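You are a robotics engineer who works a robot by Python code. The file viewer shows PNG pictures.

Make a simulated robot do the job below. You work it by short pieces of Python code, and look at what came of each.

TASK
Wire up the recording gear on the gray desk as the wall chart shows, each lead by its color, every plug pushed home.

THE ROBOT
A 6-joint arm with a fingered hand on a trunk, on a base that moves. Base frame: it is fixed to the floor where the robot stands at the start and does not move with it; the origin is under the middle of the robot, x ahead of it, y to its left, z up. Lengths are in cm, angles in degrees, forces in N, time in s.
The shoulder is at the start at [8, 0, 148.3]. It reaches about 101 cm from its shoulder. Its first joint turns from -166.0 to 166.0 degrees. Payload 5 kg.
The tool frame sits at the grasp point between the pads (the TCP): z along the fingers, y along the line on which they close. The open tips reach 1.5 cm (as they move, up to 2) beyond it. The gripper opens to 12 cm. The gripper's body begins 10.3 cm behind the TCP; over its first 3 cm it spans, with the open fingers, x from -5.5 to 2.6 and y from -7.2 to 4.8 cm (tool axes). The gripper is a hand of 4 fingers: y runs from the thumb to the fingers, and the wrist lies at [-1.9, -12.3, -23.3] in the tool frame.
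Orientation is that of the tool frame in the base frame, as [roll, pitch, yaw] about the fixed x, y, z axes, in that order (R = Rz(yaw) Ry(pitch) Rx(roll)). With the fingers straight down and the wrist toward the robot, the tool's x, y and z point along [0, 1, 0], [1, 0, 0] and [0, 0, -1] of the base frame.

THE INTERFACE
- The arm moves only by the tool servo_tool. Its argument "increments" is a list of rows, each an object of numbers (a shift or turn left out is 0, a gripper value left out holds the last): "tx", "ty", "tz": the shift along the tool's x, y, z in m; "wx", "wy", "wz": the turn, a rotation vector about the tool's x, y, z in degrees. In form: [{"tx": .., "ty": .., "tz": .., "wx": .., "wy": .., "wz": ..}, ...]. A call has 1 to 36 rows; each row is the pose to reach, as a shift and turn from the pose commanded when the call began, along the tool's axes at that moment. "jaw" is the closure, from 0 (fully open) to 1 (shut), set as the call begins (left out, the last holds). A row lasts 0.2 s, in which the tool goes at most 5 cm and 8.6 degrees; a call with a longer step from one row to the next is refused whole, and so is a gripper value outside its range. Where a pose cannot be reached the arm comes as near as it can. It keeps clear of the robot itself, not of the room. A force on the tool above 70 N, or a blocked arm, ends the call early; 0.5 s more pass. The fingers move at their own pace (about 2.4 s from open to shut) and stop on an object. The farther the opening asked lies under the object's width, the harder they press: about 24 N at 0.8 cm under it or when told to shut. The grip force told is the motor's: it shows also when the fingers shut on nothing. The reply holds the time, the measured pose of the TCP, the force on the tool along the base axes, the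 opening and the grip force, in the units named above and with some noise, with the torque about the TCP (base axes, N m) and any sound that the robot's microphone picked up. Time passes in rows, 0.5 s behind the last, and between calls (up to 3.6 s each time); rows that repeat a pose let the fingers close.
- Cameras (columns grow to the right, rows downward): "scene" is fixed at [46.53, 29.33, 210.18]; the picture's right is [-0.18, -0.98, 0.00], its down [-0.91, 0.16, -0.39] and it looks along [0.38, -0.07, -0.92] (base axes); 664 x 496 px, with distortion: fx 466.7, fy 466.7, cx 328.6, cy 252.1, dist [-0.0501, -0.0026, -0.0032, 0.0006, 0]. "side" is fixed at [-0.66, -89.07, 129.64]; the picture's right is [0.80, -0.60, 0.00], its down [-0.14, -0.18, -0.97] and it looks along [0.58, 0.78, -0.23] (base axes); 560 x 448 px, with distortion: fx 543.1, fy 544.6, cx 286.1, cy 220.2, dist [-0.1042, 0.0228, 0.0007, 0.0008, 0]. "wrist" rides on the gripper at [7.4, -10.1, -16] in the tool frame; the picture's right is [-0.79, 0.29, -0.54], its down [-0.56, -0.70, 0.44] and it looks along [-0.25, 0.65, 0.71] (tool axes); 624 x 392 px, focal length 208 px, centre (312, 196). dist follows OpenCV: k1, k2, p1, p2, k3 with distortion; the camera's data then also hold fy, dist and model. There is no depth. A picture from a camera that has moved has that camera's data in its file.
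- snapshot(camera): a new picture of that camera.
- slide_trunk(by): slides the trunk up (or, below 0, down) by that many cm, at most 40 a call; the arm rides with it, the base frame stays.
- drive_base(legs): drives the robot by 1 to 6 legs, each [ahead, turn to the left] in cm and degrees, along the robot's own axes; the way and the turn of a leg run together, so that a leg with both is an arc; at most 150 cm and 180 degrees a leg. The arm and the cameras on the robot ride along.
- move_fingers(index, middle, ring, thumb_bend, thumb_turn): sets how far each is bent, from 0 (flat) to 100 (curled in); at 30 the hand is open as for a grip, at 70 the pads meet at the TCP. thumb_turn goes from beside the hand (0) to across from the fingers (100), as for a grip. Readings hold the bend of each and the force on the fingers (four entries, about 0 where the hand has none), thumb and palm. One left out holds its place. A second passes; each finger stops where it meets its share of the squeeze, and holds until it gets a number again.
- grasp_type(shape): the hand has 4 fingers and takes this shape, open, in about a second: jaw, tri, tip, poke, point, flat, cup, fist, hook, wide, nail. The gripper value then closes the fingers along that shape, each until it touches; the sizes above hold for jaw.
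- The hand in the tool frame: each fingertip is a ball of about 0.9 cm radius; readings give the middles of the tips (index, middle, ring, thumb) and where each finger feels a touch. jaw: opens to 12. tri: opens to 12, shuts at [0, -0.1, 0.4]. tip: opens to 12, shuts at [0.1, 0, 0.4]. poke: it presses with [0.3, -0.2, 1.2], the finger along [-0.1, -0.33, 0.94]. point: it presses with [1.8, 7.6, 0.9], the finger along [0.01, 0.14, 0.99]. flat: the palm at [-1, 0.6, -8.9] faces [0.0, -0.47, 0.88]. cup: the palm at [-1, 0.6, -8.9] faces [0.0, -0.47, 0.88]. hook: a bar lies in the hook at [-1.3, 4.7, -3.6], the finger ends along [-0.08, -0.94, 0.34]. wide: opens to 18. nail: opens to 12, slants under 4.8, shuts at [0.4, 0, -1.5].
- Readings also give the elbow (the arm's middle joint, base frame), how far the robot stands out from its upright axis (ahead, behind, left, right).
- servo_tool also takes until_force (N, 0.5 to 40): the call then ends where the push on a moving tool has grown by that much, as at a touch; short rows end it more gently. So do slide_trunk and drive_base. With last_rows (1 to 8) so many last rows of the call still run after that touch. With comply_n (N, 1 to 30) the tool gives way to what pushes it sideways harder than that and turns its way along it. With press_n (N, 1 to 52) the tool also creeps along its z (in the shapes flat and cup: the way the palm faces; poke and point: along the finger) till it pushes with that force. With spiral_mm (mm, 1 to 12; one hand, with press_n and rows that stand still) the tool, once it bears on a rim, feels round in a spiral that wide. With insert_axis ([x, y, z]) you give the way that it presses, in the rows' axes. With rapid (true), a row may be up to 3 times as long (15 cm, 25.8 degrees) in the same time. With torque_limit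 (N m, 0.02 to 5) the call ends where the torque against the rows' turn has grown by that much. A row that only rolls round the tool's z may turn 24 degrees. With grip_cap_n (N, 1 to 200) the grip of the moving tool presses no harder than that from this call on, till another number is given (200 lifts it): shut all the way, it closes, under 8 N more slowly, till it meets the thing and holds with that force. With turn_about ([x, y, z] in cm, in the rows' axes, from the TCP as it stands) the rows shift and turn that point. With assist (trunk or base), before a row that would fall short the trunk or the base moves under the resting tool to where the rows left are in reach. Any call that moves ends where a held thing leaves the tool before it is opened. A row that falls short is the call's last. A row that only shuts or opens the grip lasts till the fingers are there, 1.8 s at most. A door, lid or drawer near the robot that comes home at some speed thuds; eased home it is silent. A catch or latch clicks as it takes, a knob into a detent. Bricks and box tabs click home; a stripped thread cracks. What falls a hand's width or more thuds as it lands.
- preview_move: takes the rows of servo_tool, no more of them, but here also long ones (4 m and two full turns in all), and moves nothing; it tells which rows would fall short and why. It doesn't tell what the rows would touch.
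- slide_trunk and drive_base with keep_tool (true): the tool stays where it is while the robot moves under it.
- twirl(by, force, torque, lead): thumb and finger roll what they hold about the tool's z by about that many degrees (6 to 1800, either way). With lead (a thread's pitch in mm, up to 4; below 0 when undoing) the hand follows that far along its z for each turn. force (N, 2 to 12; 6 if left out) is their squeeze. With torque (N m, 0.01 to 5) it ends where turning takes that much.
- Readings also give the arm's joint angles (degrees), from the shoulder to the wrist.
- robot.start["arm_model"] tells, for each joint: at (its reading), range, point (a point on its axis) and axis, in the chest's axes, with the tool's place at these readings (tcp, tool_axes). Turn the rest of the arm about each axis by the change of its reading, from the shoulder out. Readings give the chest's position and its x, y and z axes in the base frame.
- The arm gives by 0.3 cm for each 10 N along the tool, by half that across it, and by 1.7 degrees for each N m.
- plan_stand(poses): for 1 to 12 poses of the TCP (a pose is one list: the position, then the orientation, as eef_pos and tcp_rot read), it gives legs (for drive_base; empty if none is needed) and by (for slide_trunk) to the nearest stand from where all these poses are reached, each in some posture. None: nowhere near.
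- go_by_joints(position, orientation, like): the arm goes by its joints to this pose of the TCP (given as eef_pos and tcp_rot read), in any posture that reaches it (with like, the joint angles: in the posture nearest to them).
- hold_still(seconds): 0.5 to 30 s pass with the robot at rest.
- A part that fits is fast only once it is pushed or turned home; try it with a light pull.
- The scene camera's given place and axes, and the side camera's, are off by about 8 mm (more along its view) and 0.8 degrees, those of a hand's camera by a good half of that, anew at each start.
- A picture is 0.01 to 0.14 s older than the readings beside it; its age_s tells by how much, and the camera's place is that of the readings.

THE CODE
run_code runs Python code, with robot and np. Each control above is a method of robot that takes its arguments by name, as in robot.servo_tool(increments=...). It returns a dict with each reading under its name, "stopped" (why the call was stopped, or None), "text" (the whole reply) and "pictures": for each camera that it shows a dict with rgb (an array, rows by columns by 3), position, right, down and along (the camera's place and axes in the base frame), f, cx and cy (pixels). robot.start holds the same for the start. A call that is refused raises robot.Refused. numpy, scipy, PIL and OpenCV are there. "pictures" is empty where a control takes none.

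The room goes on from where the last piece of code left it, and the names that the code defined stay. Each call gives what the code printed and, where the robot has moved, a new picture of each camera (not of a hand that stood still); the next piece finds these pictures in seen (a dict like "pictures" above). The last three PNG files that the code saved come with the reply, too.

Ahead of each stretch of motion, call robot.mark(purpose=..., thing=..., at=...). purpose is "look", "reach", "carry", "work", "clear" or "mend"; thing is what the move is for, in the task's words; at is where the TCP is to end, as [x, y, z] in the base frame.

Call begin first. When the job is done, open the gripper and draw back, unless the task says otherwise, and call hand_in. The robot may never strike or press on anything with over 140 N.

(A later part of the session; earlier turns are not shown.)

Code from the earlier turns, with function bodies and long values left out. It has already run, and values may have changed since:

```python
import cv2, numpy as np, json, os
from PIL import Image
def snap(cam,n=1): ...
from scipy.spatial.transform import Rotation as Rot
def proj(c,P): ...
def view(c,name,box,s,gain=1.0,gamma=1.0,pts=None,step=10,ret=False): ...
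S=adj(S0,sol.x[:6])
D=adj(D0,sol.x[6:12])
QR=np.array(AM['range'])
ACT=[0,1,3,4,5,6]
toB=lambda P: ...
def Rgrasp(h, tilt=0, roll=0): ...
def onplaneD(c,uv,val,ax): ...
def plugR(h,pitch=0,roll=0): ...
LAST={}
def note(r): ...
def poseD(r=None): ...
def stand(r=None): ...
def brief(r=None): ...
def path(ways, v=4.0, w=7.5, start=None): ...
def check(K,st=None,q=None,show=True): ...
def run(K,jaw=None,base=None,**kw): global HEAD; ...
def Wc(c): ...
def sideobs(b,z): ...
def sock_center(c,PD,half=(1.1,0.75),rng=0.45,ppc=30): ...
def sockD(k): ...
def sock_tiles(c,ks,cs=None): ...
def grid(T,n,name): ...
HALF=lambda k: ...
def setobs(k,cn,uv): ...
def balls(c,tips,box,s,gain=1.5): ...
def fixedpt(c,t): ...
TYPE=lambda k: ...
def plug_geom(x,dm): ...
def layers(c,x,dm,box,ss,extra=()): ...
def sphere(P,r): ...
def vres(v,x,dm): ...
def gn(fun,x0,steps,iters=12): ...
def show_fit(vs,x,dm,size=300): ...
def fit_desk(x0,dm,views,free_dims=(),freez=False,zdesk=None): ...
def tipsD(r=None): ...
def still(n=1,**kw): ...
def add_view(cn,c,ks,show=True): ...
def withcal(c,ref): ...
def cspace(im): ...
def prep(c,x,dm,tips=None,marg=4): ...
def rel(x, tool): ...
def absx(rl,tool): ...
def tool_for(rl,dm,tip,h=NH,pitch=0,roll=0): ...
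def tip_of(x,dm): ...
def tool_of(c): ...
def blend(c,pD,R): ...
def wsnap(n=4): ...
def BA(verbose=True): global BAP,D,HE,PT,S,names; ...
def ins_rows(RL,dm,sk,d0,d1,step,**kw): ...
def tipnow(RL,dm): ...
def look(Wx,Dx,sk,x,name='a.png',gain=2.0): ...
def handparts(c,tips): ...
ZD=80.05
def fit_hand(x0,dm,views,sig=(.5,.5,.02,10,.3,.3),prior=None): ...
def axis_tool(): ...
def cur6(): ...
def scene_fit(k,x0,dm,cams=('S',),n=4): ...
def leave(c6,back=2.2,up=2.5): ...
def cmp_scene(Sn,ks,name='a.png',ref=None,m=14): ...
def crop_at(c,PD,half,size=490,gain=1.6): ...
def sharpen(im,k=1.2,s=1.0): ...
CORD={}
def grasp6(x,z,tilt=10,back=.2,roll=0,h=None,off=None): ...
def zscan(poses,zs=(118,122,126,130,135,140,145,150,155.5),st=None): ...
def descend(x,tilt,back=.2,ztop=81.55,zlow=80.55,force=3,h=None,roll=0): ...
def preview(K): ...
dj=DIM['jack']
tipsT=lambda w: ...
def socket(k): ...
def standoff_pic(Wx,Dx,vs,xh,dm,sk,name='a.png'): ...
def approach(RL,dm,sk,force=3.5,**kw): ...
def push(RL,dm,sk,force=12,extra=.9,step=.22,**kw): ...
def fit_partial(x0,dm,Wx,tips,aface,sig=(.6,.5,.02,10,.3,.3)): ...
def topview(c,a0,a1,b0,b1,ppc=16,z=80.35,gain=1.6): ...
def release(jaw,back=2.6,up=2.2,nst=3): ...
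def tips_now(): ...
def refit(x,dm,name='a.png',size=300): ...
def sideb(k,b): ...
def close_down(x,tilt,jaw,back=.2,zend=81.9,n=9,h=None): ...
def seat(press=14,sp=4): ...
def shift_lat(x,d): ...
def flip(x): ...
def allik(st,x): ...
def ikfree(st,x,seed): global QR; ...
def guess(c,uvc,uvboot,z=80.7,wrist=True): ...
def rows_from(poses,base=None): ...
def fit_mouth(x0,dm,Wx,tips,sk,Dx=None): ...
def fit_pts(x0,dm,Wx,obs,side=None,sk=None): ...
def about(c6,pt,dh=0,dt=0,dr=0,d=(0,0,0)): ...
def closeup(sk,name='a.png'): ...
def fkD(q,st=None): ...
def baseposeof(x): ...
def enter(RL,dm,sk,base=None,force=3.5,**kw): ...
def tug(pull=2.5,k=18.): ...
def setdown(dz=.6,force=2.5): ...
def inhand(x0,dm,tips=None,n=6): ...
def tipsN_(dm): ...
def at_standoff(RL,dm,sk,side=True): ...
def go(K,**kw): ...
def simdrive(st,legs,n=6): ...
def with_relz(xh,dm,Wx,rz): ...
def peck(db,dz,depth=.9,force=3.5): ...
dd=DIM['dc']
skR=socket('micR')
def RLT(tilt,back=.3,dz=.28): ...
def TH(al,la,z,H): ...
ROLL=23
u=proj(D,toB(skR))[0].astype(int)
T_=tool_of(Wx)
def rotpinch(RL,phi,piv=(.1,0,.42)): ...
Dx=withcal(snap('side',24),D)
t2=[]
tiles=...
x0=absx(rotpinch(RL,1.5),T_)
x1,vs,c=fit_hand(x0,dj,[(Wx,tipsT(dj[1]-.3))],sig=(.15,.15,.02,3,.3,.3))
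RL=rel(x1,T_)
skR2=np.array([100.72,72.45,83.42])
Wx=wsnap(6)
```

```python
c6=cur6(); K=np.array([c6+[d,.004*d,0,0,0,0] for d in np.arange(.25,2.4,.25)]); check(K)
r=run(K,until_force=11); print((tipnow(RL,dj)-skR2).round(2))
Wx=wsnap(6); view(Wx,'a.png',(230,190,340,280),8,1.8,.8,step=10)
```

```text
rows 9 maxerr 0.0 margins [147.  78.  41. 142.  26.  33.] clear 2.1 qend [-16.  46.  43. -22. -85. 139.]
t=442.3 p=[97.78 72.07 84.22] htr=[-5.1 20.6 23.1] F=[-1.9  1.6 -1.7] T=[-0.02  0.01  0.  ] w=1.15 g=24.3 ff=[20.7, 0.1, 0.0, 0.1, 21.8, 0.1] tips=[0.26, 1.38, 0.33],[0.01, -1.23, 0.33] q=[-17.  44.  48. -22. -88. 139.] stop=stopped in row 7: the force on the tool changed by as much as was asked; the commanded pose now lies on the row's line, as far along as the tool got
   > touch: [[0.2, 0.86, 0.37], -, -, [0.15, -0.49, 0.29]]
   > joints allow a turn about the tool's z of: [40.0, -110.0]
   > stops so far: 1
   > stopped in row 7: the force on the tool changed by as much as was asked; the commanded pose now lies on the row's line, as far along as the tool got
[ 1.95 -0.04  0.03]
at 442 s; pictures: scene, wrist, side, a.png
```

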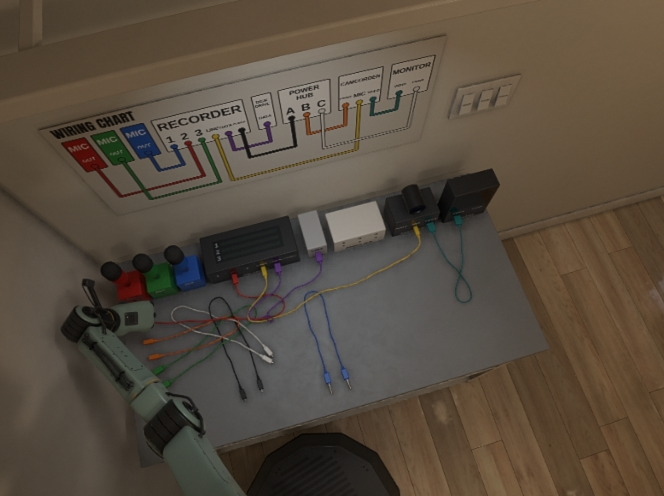

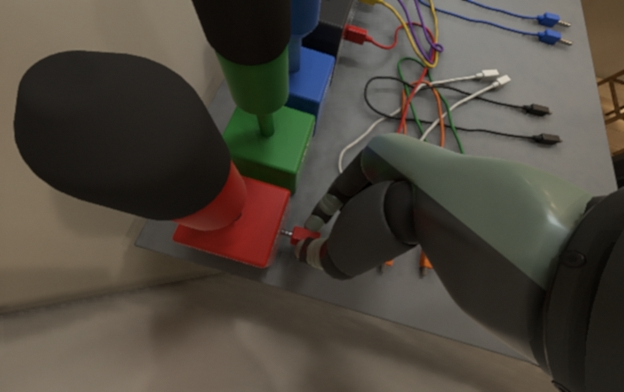

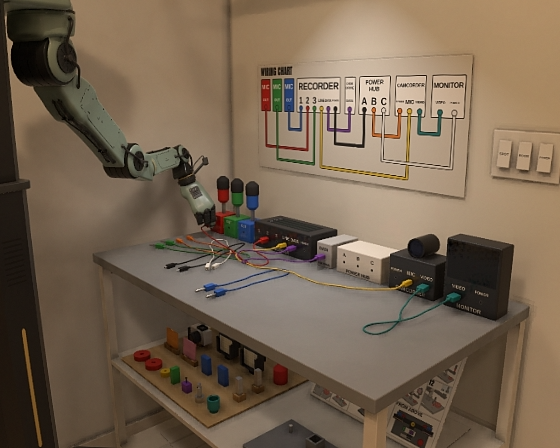

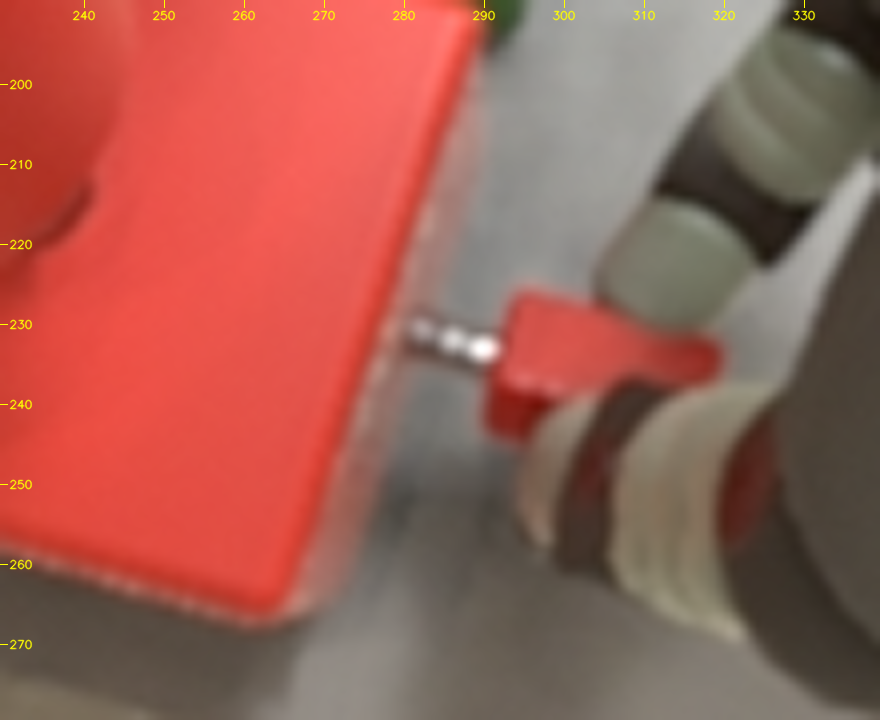

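```python
c6=cur6(); K=np.array([c6+[0,.04,-.06,0,0,0]]*5)
r=run(K,press_n=16,insert_axis=axis_tool()); print((tipnow(RL,dj)-skR2).round(2))
Wx=wsnap(6); view(Wx,'a.png',(230,190,340,280),8,1.8,.8,step=10)
```

```text
t=443.6 p=[97.93 72.18 84.27] htr=[-4.9 20.8 23.4] F=[-13.6   0.6   1.1] T=[ 0.01  0.09 -0.06] w=1.15 g=24.1 ff=[21.1, 0.0, 0.0, 0.0, 22.1, 0.0] tips=[0.26, 1.38, 0.33],[0.01, -1.23, 0.33] q=[-17.  44.  47. -22. -87. 139.] stop=None
   > mean force: [-11.67, -0.94, -0.25]
   > touch: [[0.06, 0.83, 0.45], -, -, [-0.09, -0.57, 0.32]]
   > joints allow a turn about the tool's z of: [30.0, -110.0]
   > stops so far: 1
[2.1  0.08 0.09]
at 444 s; pictures: scene, wrist, side, a.png
```

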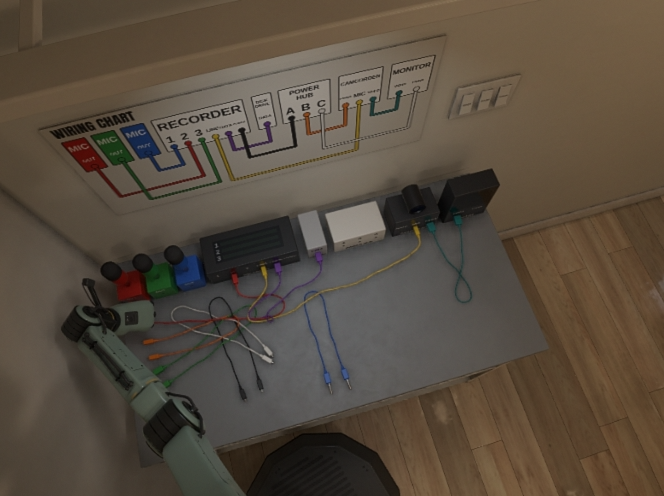

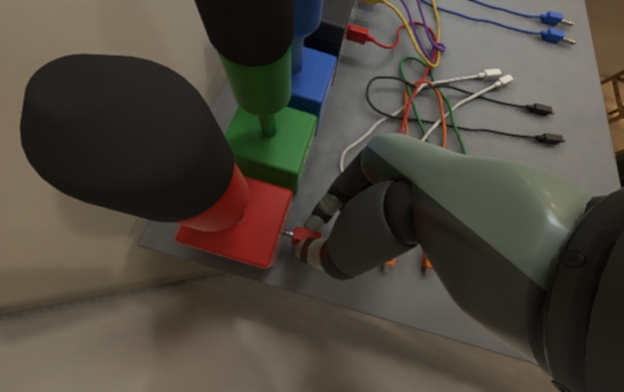

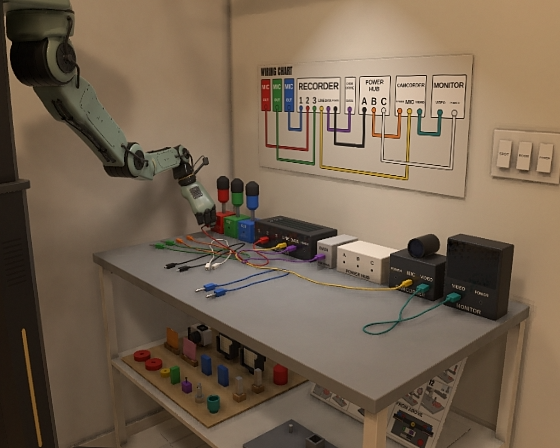

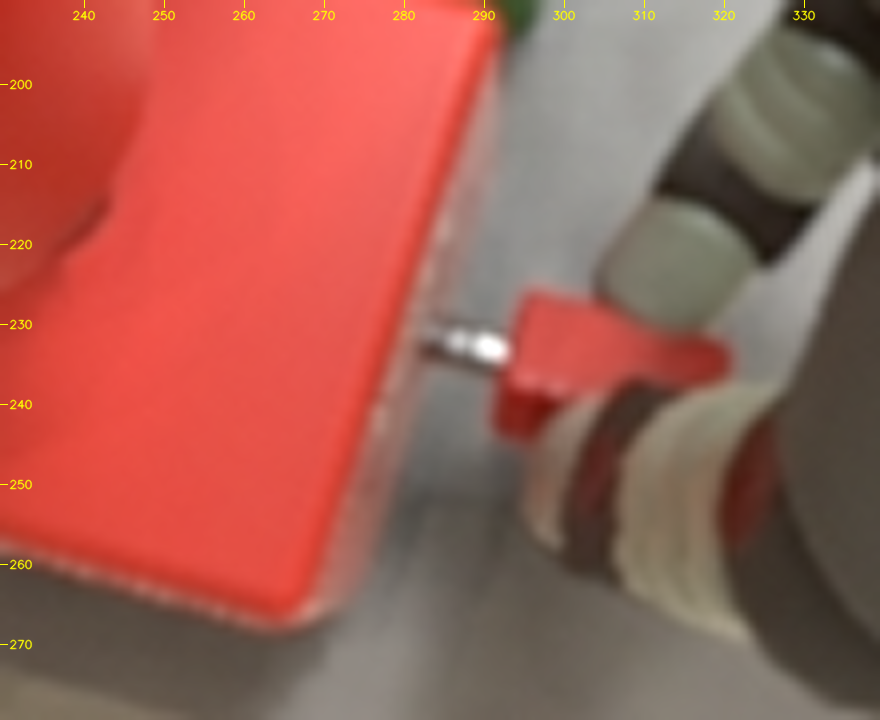

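```python
def wig(n=10,amp=.07,press=17):
    rows=[]
    R=poseD()[1]
    for i in range(n):
        a=2*np.pi*i/5; d=np.array([0,amp*np.cos(a),amp*np.sin(a)])*(1 if i<n-2 else 0); t=R.T@d/100
        rows.append(dict(tx=float(t[0]),ty=float(t[1]),tz=float(t[2])))
    r=note(robot.servo_tool(increments=rows,press_n=press,insert_axis=axis_tool())); brief(r); return r
r=wig(10,.07,18); print((tipnow(RL,dj)-skR2).round(2))
Wx=wsnap(6); view(Wx,'a.png',(230,190,340,280),8,1.8,.8,step=10)
```

```text
t=446.0 p=[99.18 72.15 84.2 ] htr=[-5.  20.7 23.4] F=[-15.8   0.8  -0.6] T=[-0.    0.09 -0.04] w=1.15 g=24.2 ff=[20.8, 0.0, 0.0, 0.0, 22.0, 0.0] tips=[0.26, 1.38, 0.33],[-0.18, -1.3, 0.31] q=[-16.  46.  42. -22. -85. 139.] stop=None
   > touch: [[0.07, 0.93, 0.39], -, -, [-0.03, -0.62, 0.26]]
   > joints allow a turn about the tool's z of: [20.0, -110.0]
   > heard: snap
   > stops so far: 1
[3.35 0.04 0.02]
at 446 s; pictures: scene, wrist, side, a.png
```

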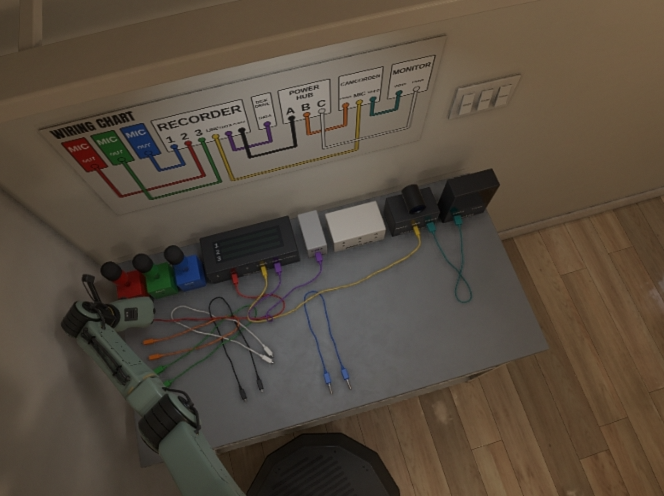

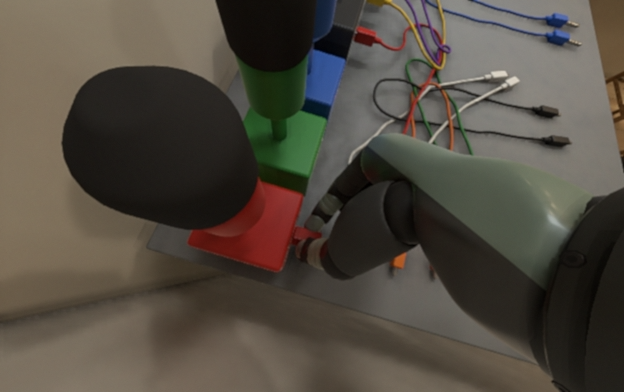

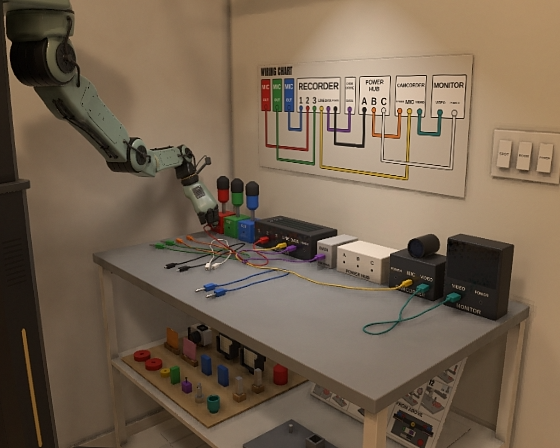

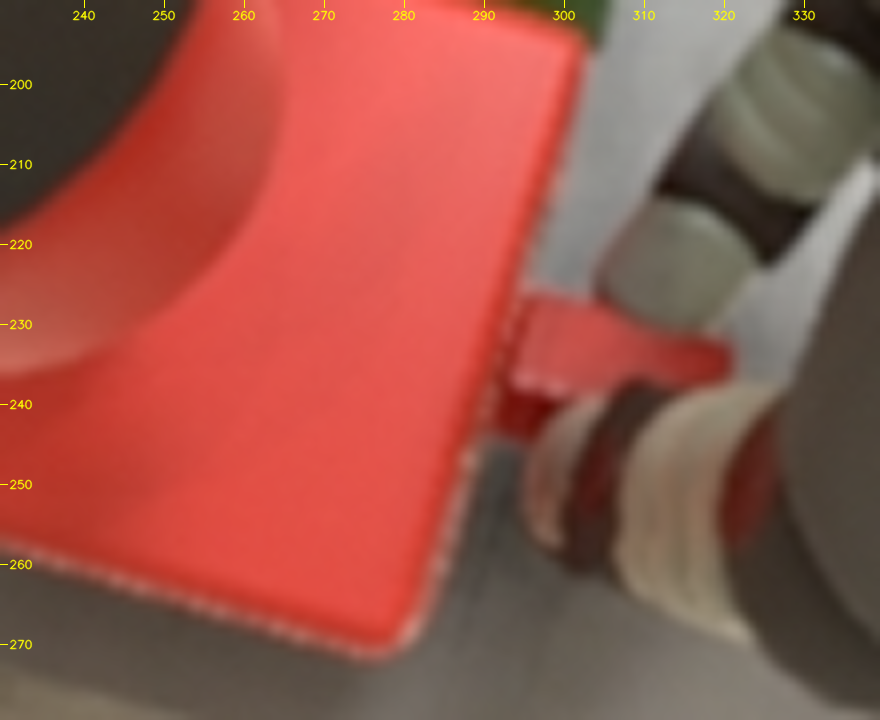

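```python
r=tug(3.0,20.); print((tipnow(RL,dj)-skR2).round(2))
Wx=wsnap(8); Ws=dict(Wx)
Image.fromarray(topview(Wc(Wx),62,100,24,62,ppc=26,z=80.35,gain=1.7)).save('a.png')
```

```text
t=447.0 p=[98.76 72.27 84.2 ] htr=[-4.6 21.2 23.6] F=[-0.4  3.  -1.7] T=[0.   0.02 0.06] w=1.12 g=23.4 ff=[20.9, 0.0, 0.1, 0.0, 22.5, 0.0] tips=[0.26, 1.38, 0.33],[0.07, -1.31, 0.22] q=[-17.  45.  46. -22. -86. 139.] stop=None
   > touch: [[0.11, 0.81, 0.41], -, -, [0.24, -0.77, 0.44]]
   > joints allow a turn about the tool's z of: [30.0, -110.0]
   > stops so far: 1
[2.94 0.18 0.06]
at 447 s; pictures: scene, wrist, side, a.png
```

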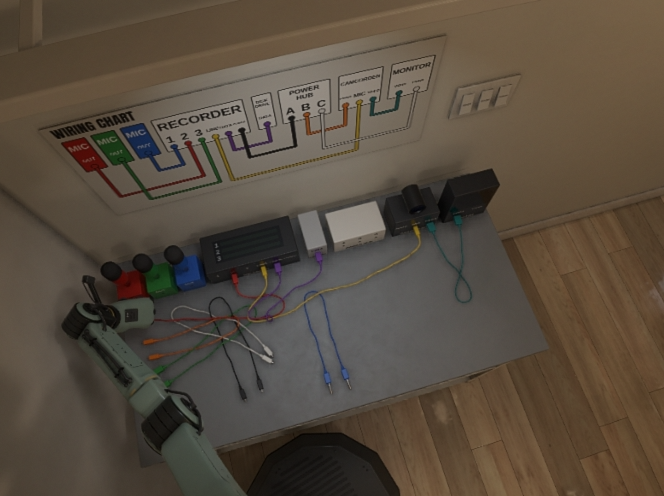

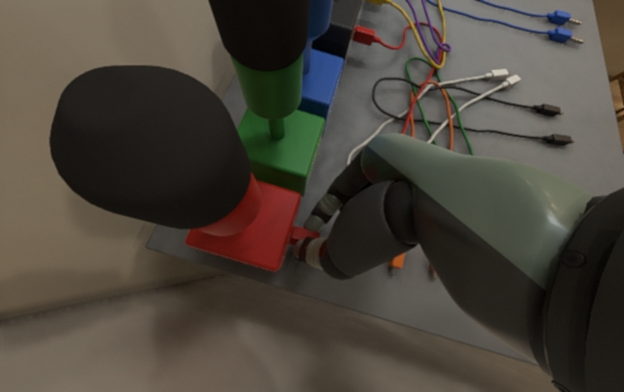

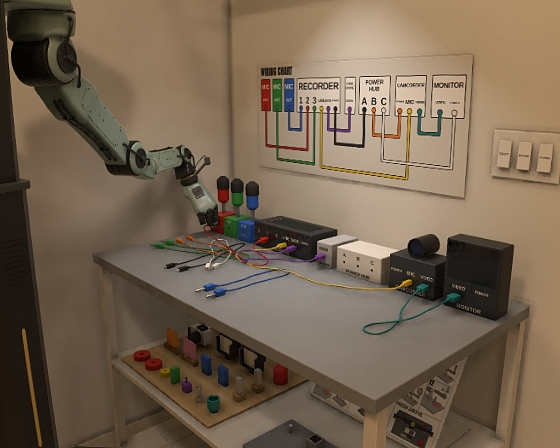

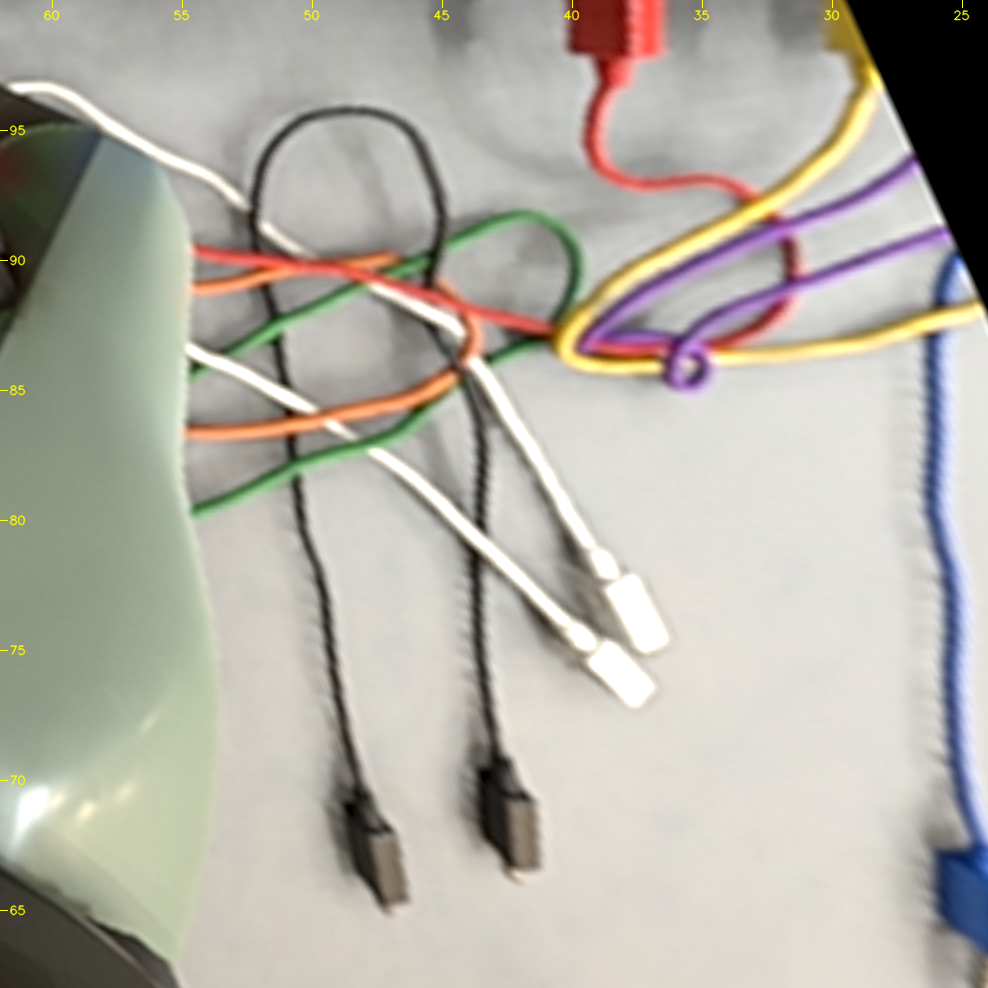

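```python
c6=cur6(); r=run(np.array([c6+[-.12,-.08,-.03,0,0,0],c6+[-.22,-.1,-.05,0,0,0],c6+[-.22,-.1,-.05,0,0,0],c6+[-.22,-.1,-.05,0,0,0]])); print((tipnow(RL,dj)-skR2).round(2))
Wx=wsnap(6); view(Wx,'a.png',(230,190,340,280),8,1.8,.8,step=10)
```

```text
t=447.8 p=[98.74 72.22 84.25] htr=[-4.6 21.5 23.6] F=[ 3.8  3.2 -2.9] T=[-0.01 -0.03  0.08] w=1.13 g=23.8 ff=[21.1, 0.0, 0.1, 0.1, 22.1, 0.0] tips=[0.31, 1.33, 0.4],[0.19, -1.41, 0.36] q=[-17.  44.  46. -22. -86. 139.] stop=None
   > mean force: [3.52, 2.88, -3.11]
   > touch: [[0.19, 0.82, 0.32], -, -, [0.18, -0.67, 0.38]]
   > joints allow a turn about the tool's z of: [30.0, -110.0]
   > stops so far: 1
[2.91 0.13 0.13]
at 448 s; pictures: scene, wrist, side, a.png
```

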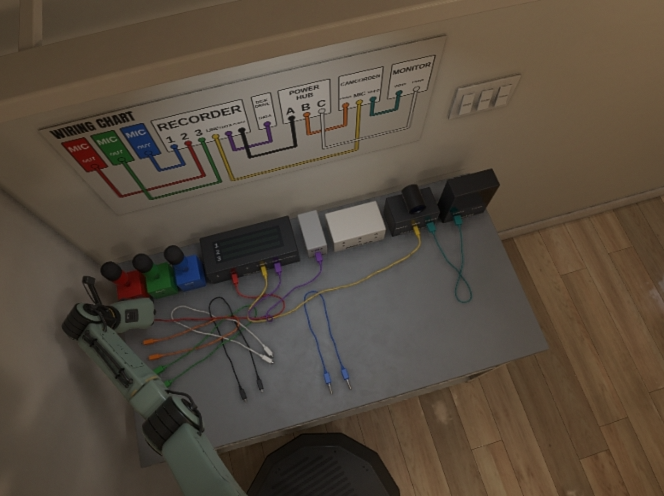

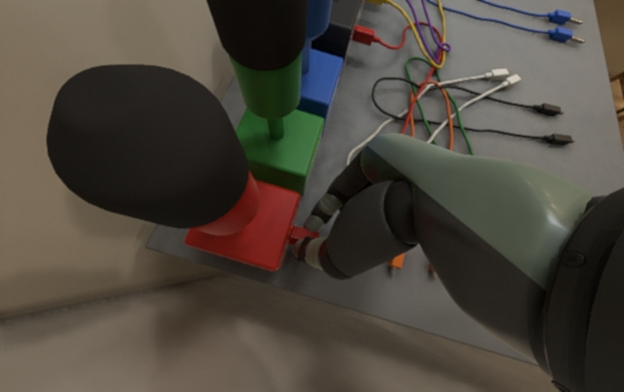

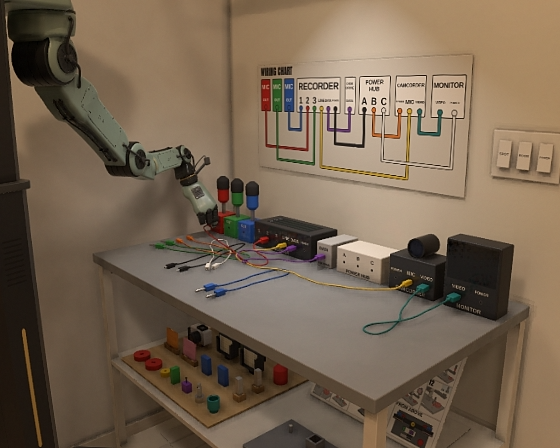

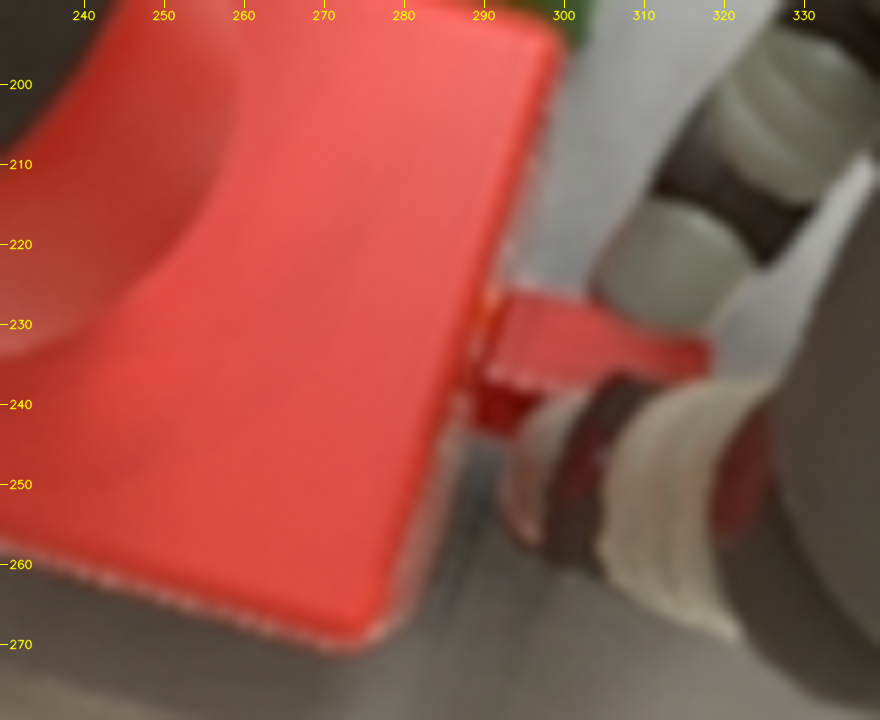

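```python
c6=cur6(); c0=c6+[.1,.08,-.08,0,0,0]
robot.mark(purpose='clear',thing='red plug',at=toB([92,68,89]).round(1).tolist())
K=np.vstack([[c0,c0,c0],path([c0+[-1.2,.6,1.8,0,0,0],[93.5,70,89.5,0,18,21],[88,58,91,12,10,12],[84,46,90,25,5,4]],v=3,w=6,start=c0)])
check(K)
r=go(K,jaw=.8)
Wx=wsnap(8); view(Wx,'a.png',(0,60,420,392),3,1.4,.85,step=50)
```

```text
rows 16 maxerr 0.0 margins [146.  79.  39. 130.   1.  33.] clear 1.5 qend [  -2.   13.  108.  -34. -108.   70.]
rows 16 maxerr 0.0 margins [146.  79.  39. 130.   1.  33.] clear 1.5 qend [  -2.   13.  108.  -34. -108.   70.]
t=451.6 p=[83.87 45.68 90.21] htr=[24.9  4.4  4.2] F=[ 1.2  0.1 -0.7] T=[-0.   -0.01 -0.04] w=2.27 g=0.1 ff=[0.0, 0.1, 0.0, 0.0, 0.0, 0.0] tips=[0.1, 2.01, 0.45],[0.04, -2.2, 0.44] q=[  -1.   14.  108.  -34. -109.   69.] stop=None
   > joints allow a turn about the tool's z of: [10.0, -160.0]
   > stops so far: 1
at 452 s; pictures: scene, wrist, side, a.png
```

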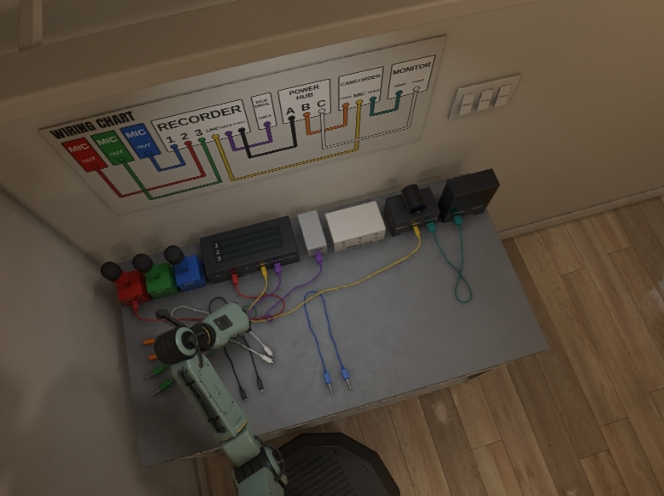

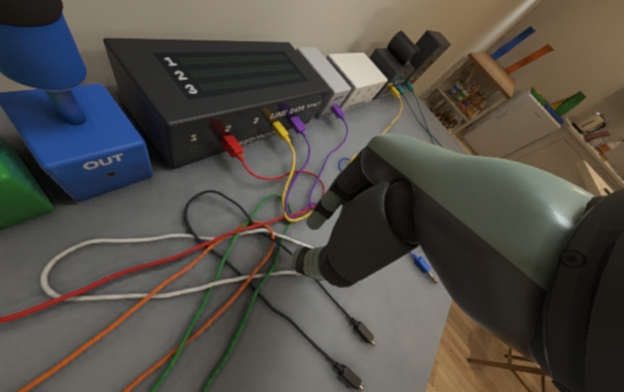

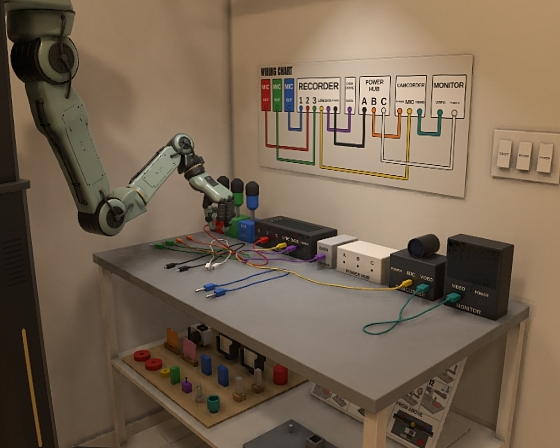

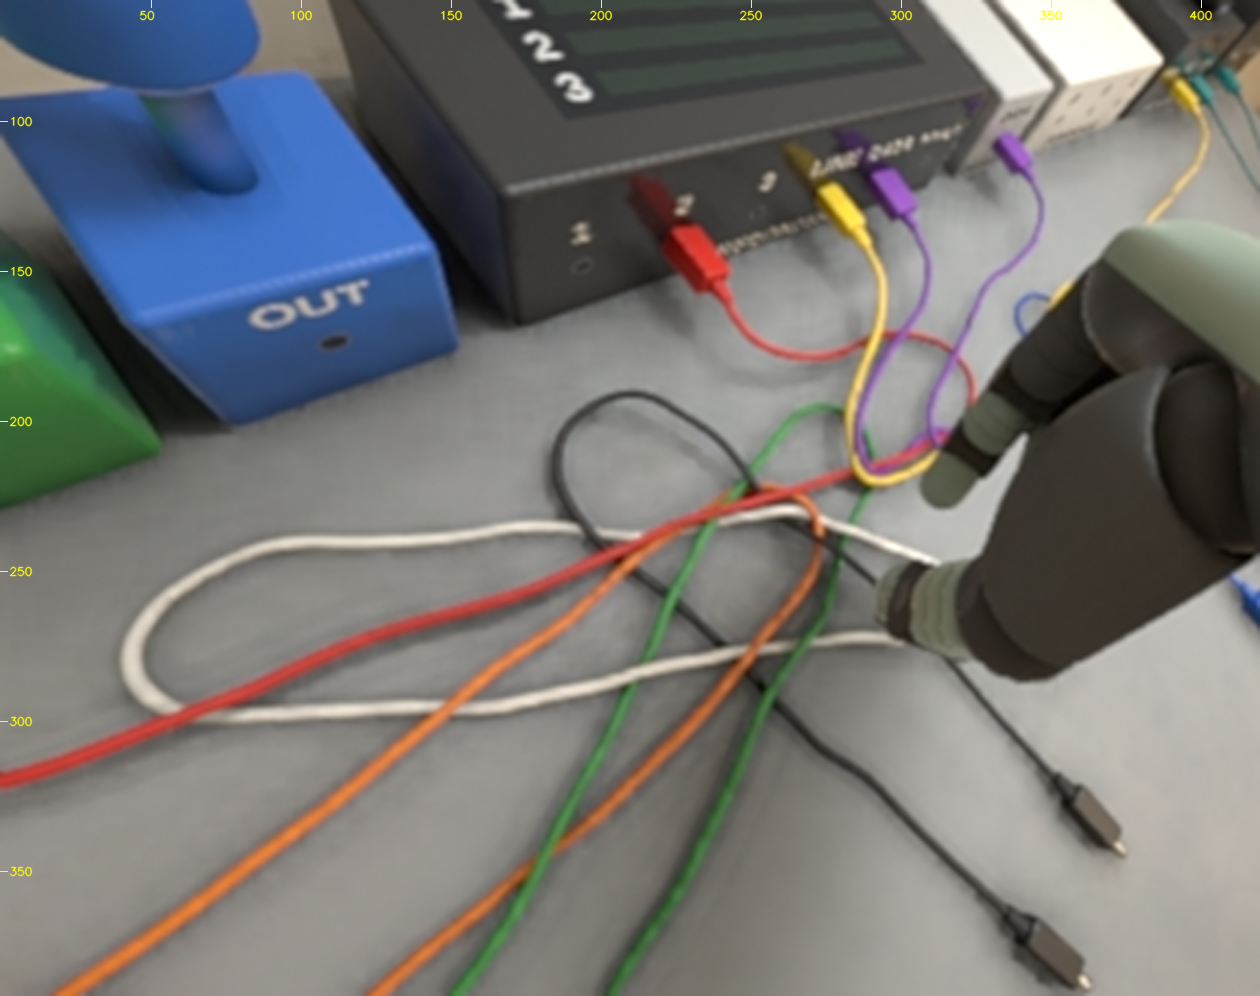

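```python
print({k:(np.array(v).shape) for k,v in CORD.items()})
for k in CORD:
    c=np.array(CORD[k]); print(k, np.round(np.linalg.norm(np.diff(c[:,:2],axis=0),axis=1).sum(),1), c[0].round(1), c[-1].round(1))
Sx=withcal(snap('scene',10),S); Image.fromarray(topview(Sx,55,105,15,82,ppc=18)).save('a.png')
Image.fromarray(topview(Wc(Wx),62,100,36,74,ppc=26,z=80.35,gain=1.4)).save('b.png')
```

```text
{'or': (17, 3), 'gr': (23, 3), 'wh': (23, 3), 'bk': (22, 3), 'blue': (15, 3), 'yel': (14, 3), 'teal': (14, 3), 'red': (18, 3), 'pur': (13, 3)}
or 51.9 [88.4 69.5 80.3] [83.8 68.5 80.3]
gr 64.4 [80.3 67.9 80.3] [75.8 66.4 80.3]
wh 63.1 [79.9 37.1 80.3] [76.  40.1 80.3]
bk 57.6 [70.1 42.5 80.3] [68.7 47.7 80.3]
blue 50.9 [67.  19.  80.3] [66.9 24.1 80.3]
yel 73.3 [ 87.8 -13.1  80.3] [ 83.1 -11.5  80.3]
teal 51.1 [82.5  8.4 80.3] [78.9 11.5 80.3]
red 63.7 [66.   9.1 80.3] [61.2  7.3 80.3]
pur 51.5 [ 66.2 -27.7  80.3] [ 61.7 -25.7  80.3]
at 452 s; pictures: a.png, b.png
```

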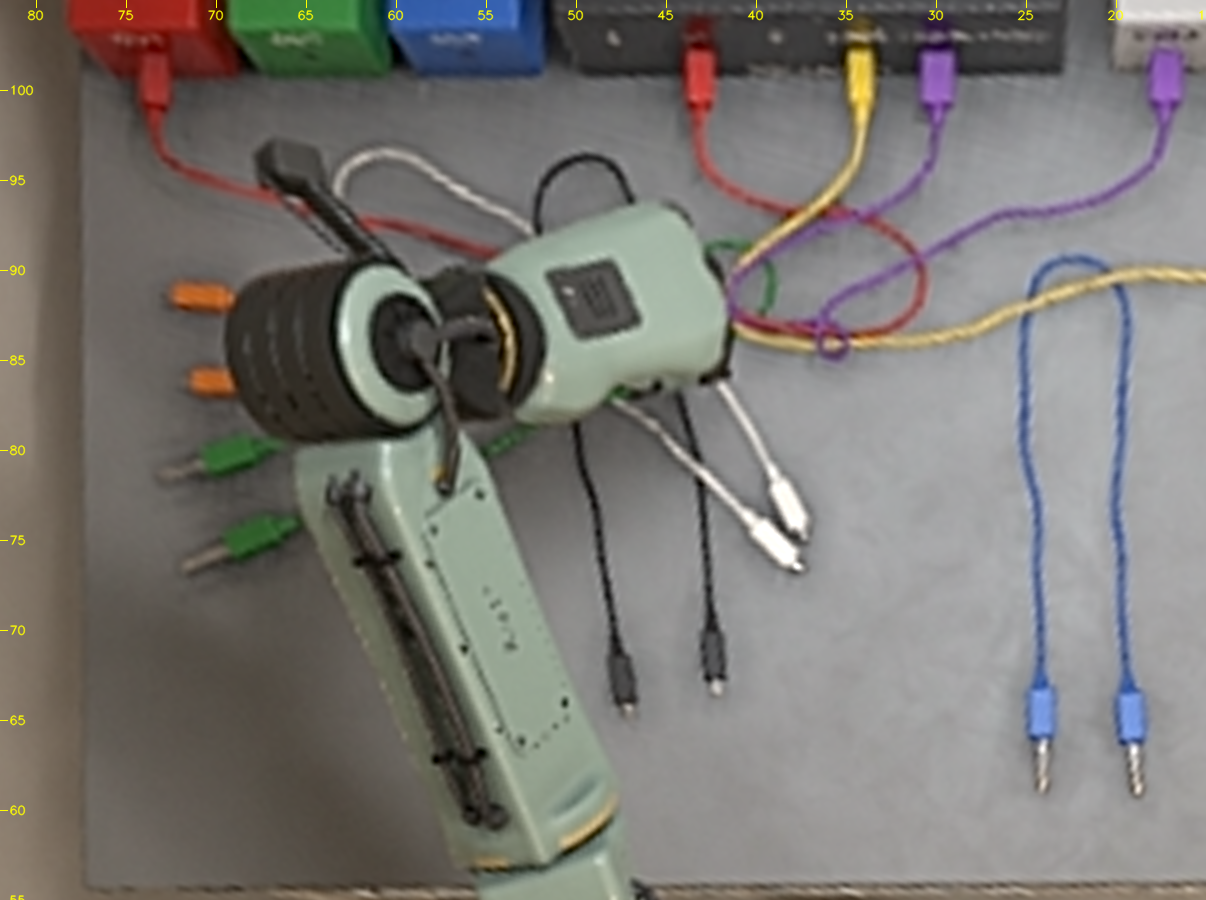

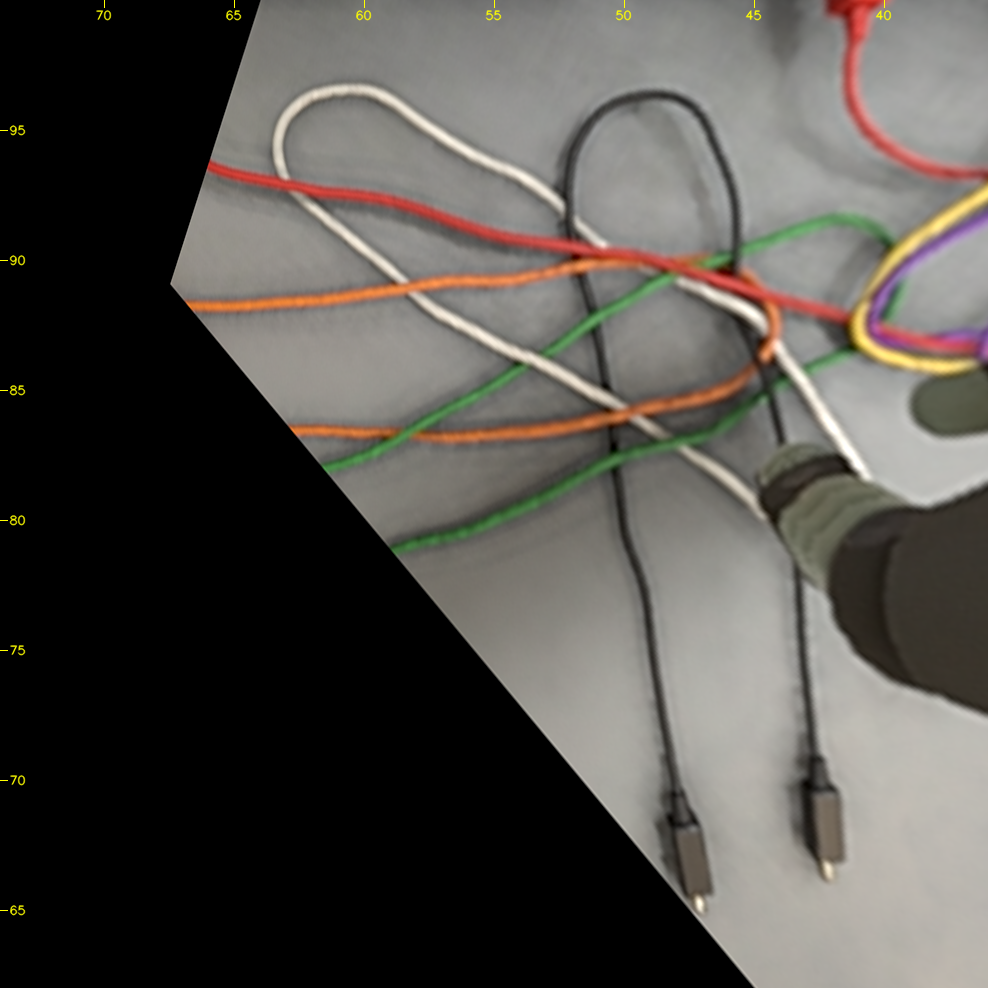

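```python
Z=81.6
poses=[('w2 pick',[74.7,38.8,Z,46,2,0]),('w2 park',[73,54,Z,-15,2,0]),('w2 park-25',[73.5,55,Z,-25,2,0]),('g2 pick',[75.5,67.6,Z,111,2,0]),('g2 park',[61,40,Z,220,2,0]),('g2 park200',[60,42,Z,200,2,0]),('g1 pick',[80.1,69,Z,107,2,0]),('g1 park',[86.3,66,Z,90,2,0]),('o2 pick',[84.2,69.6,Z,85,2,0]),('o2 park',[62,47,Z,170,2,0]),('g1 near',[73,62,Z,150,2,0]),('w2 left B',[78,70,Z,-40,2,0]),('w2 pick A',[73,54,Z,165,2,0]),('w2 left A',[78,70,Z,130,2,0]),('o1',[89,70.6,Z,84,10,0])]
zscan(poses,zs=(138,142,146,150,153,155.5)); print(QR[ACT])
```

```text
w2 pick 138:18/15 142:24/15 146:31/15 150:38/15 153:44/15 155.5:49/15
w2 park 138:-- 142:-- 146:-- 150:4/11 153:9/11 155.5:14/11
w2 park-25 138:-- 142:-- 146:-- 150:2/11 153:8/11 155.5:13/11
g2 pick 138:28/11 142:34/11 146:40/11 150:47/11 153:53/11 155.5:59/11
g2 park 138:-- 142:-- 146:-- 150:-- 153:1/15 155.5:6/15
g2 park200 138:-- 142:-- 146:-- 150:4/15 153:8/15 155.5:12/15
g1 pick 138:35/9 142:41/9 146:48/9 150:55/9 153:61/9 155.5:58/9
g1 park 138:42/8 142:48/8 146:55/8 150:61/8 153:54/8 155.5:48/8
o2 pick 138:39/4 142:45/4 146:51/4 150:57/4 153:53/4 155.5:46/4
o2 park 138:7/15 142:13/15 146:18/15 150:23/15 153:27/15 155.5:31/15
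g1 near 138:27/15 142:33/15 146:39/15 150:47/15 153:52/15 155.5:58/15
w2 left B 138:-- 142:2/-3 146:-- 150:-- 153:-- 155.5:--
w2 pick A 138:18/15 142:23/15 146:29/15 150:34/15 153:39/15 155.5:42/15
w2 left A 138:35/12 142:41/12 146:47/12 150:54/12 153:61/12 155.5:59/12
o1 138:47/5 142:53/5 146:60/5 150:52/5 153:44/5 155.5:36/5
[[-164.  164.]
 [ -66.  124.]
 [   2.  147.]
 [-164.  164.]
 [-115.  115.]
 [-172.  172.]]
at 452 s; pictures: none, as the robot has not moved
```

```python
xw2=np.array([74.7,38.8,80.525,-134,0,0]); xw1=np.array([76.7,38.2,80.525,-155,0,0])
robot.mark(purpose='reach',thing='white plug (to undo the weave)',at=toB([76.5,40.8,82]).round(1).tolist())
r=note(robot.slide_trunk(by=155.2-stand()[3],keep_tool=True)); brief(r); print(stand())
K=path([[80.5,43,87.5,38,3,1],[77.5,41,84.3,46,2,0]],v=2,w=5); r=go(K,jaw=.82)
Wx=wsnap(6)
xw2,_,vs=fit_desk(xw2,dd,[(Wx,tips_now())],zdesk=ZD); xw1,_,vs2=fit_desk(xw1,dd,[(Wx,tips_now())],zdesk=ZD); print(xw2.round(2),xw1.round(2))
grid(show_fit(vs,xw2,dd,400)+show_fit(vs2,xw1,dd,400),2,'a.png')
view(Wx,'b.png',(200,170,420,340),5,1.3,.85,step=20)
```

```text
t=454.6 p=[83.9  45.72 90.22] htr=[24.8  4.5  4.2] F=[0.  1.2 0.3] T=[-0.01 -0.01  0.01] w=2.27 g=0.2 ff=[0.0, 0.0, 0.0, 0.1, 0.1, 0.0] tips=[0.1, 2.01, 0.45],[0.04, -2.2, 0.44] q=[ -2.   9.  85. -32. -86.  84.] stop=None
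   > stops so far: 1
(np.float64(25.95472766271079), np.float64(38.087070141381524), np.float64(16.07372613780912), np.float64(155.22))
rows 7 maxerr 0.0 margins [160.  61.  57. 131.  31.  89.] clear 17.1 qend [  4.  -5.  90. -32. -65.  66.]
t=456.5 p=[77.5  41.15 84.23] htr=[46.   2.1  0.1] F=[-0.1  0.2 -0.7] T=[-0.03  0.02  0.01] w=2.01 g=0.0 ff=[0.1, 0.1, 0.1, 0.0, 0.0, 0.0] tips=[0.12, 2.01, 0.49],[0.02, -2.04, 0.39] q=[  4.  -5.  90. -32. -65.  66.] stop=None
   > joints allow a turn about the tool's z of: [120.0, -210.0]
   > stops so far: 1
[  74.7    38.8    80.52 -134.      0.      0.  ] [  76.97   38.17   80.52 -153.32    0.      0.  ]
at 456 s; pictures: scene, wrist, side, a.png, b.png
```

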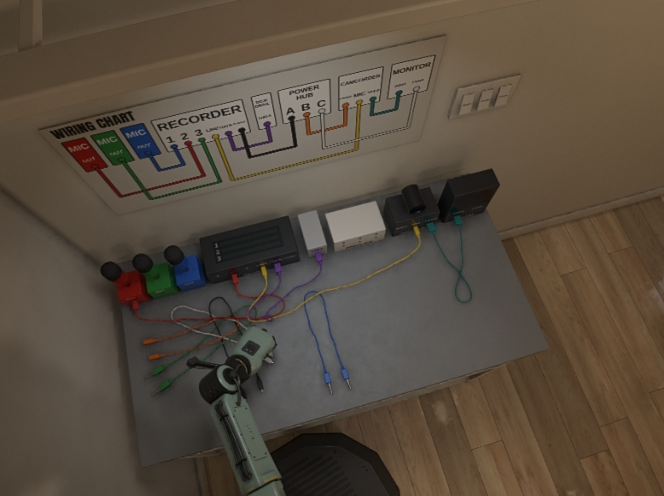

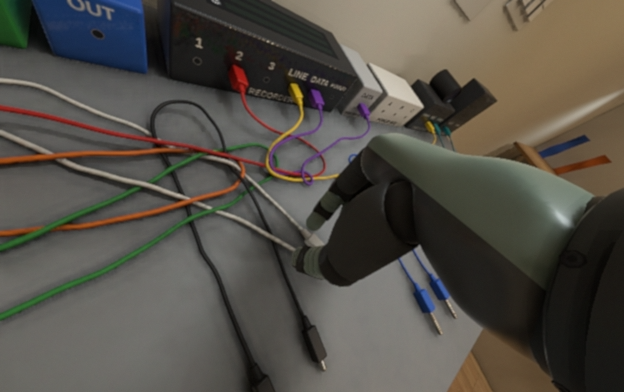

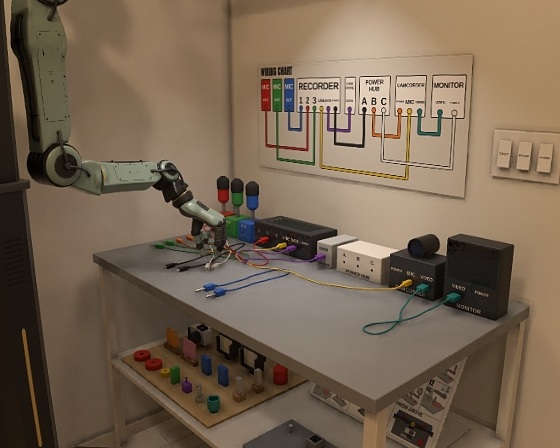

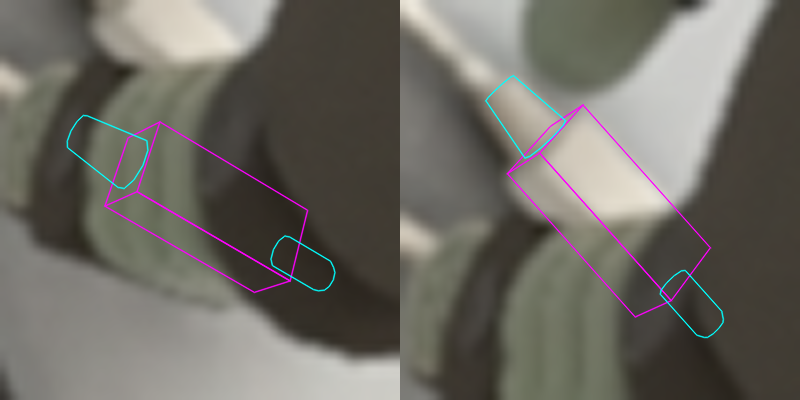

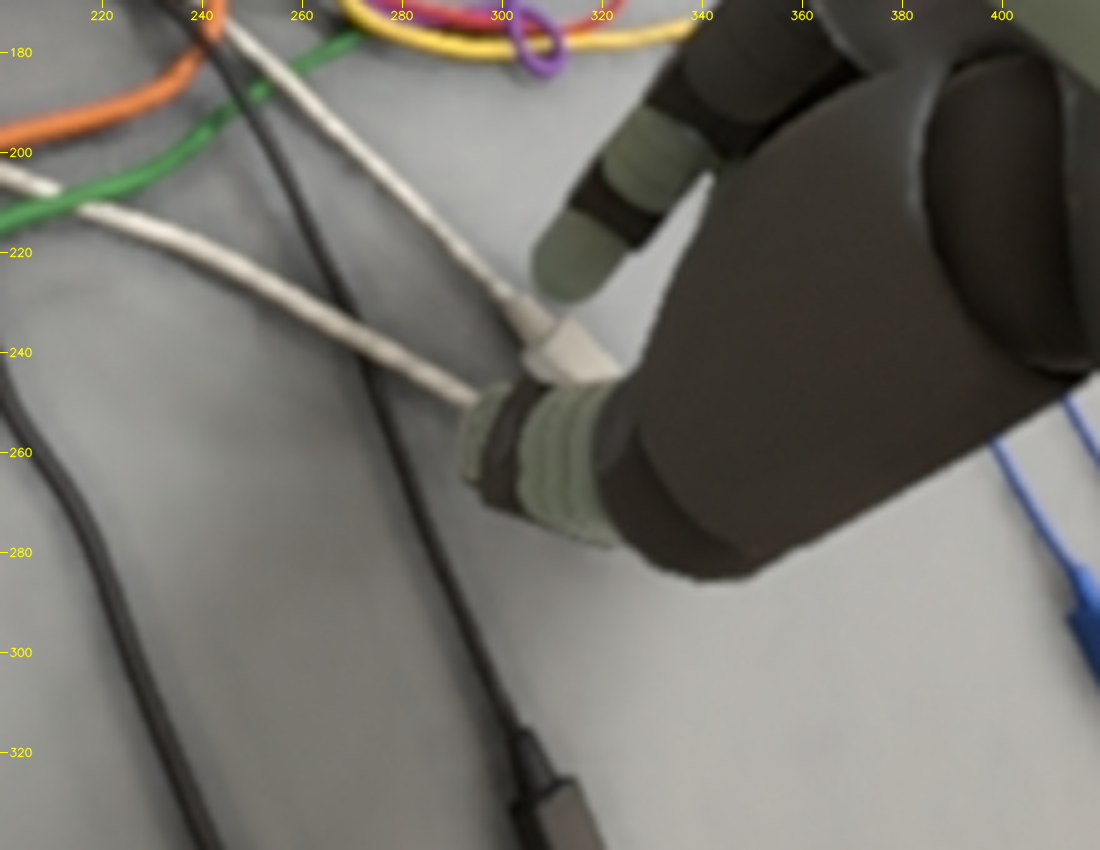

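```python
f2,_,_=fit_desk(xw2,dd,[(Sx,None)],zdesk=ZD); f1,_,_=fit_desk(xw1,dd,[(Sx,None)],zdesk=ZD); print(f2.round(2),f1.round(2))
xw2=f2.copy(); xw2[:2]+=(xw1-f1)[:2]; print(xw2.round(2), np.ravel(onplaneD(Wc(Wx),(294,249.5),80.45,2)).round(2))
ix=np.array(LAST['fingertips'][0])
def IX(a,b,z,H,t=2): return np.r_[np.array([a,b,z])-Rgrasp(H,t,0)@ix,H,t,0]
K=path([IX(78.3,40.45,82.2,70)],v=.8,w=6)
K=np.vstack([K,[IX(78.3,40.45,z,70) for z in np.arange(82.0,80.7,-.17)]]); check(K)
r=run(K,until_force=3.0)
p,R=poseD(); print([(p+R@np.array(LAST['fingertips'][i])).round(2) for i in (0,3)])
Wx=wsnap(4); view(Wx,'b.png',(240,190,380,300),7,1.3,.85,step=20)
```

```text
[  74.65   38.94   80.52 -136.42    0.      0.  ] [  76.7    38.17   80.52 -153.59    0.      0.  ]
[  74.93   38.94   80.52 -136.42    0.      0.  ] [77.22 41.19 80.45]
rows 14 maxerr 0.0 margins [152.  57.  56. 133.  52. 109.] clear 14.4 qend [ 12.  -9.  89. -18. -46.  34.]
t=460.0 p=[76.4  40.84 81.61] htr=[69.8  1.6 -0.2] F=[0.2 0.2 0.8] T=[0.   0.03 0.04] w=2.01 g=0.1 ff=[0.1, 0.0, 0.0, 0.1, 0.0, 0.0] tips=[0.12, 2.01, 0.49],[0.02, -2.04, 0.39] q=[ 12.  -9.  89. -18. -47.  34.] stop=stopped in row 14: the force on the tool changed by as much as was asked; the commanded pose now lies on the row's line, as far along as the tool got
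   > joints allow a turn about the tool's z of: [140.0, -190.0]
   > stops so far: 1
   > stopped in row 14: the force on the tool changed by as much as was asked; the commanded pose now lies on the row's line, as far along as the tool got
[array([78.34, 40.27, 81.13]), array([74.5 , 41.57, 81.21])]
at 460 s; pictures: scene, wrist, side, b.png
```

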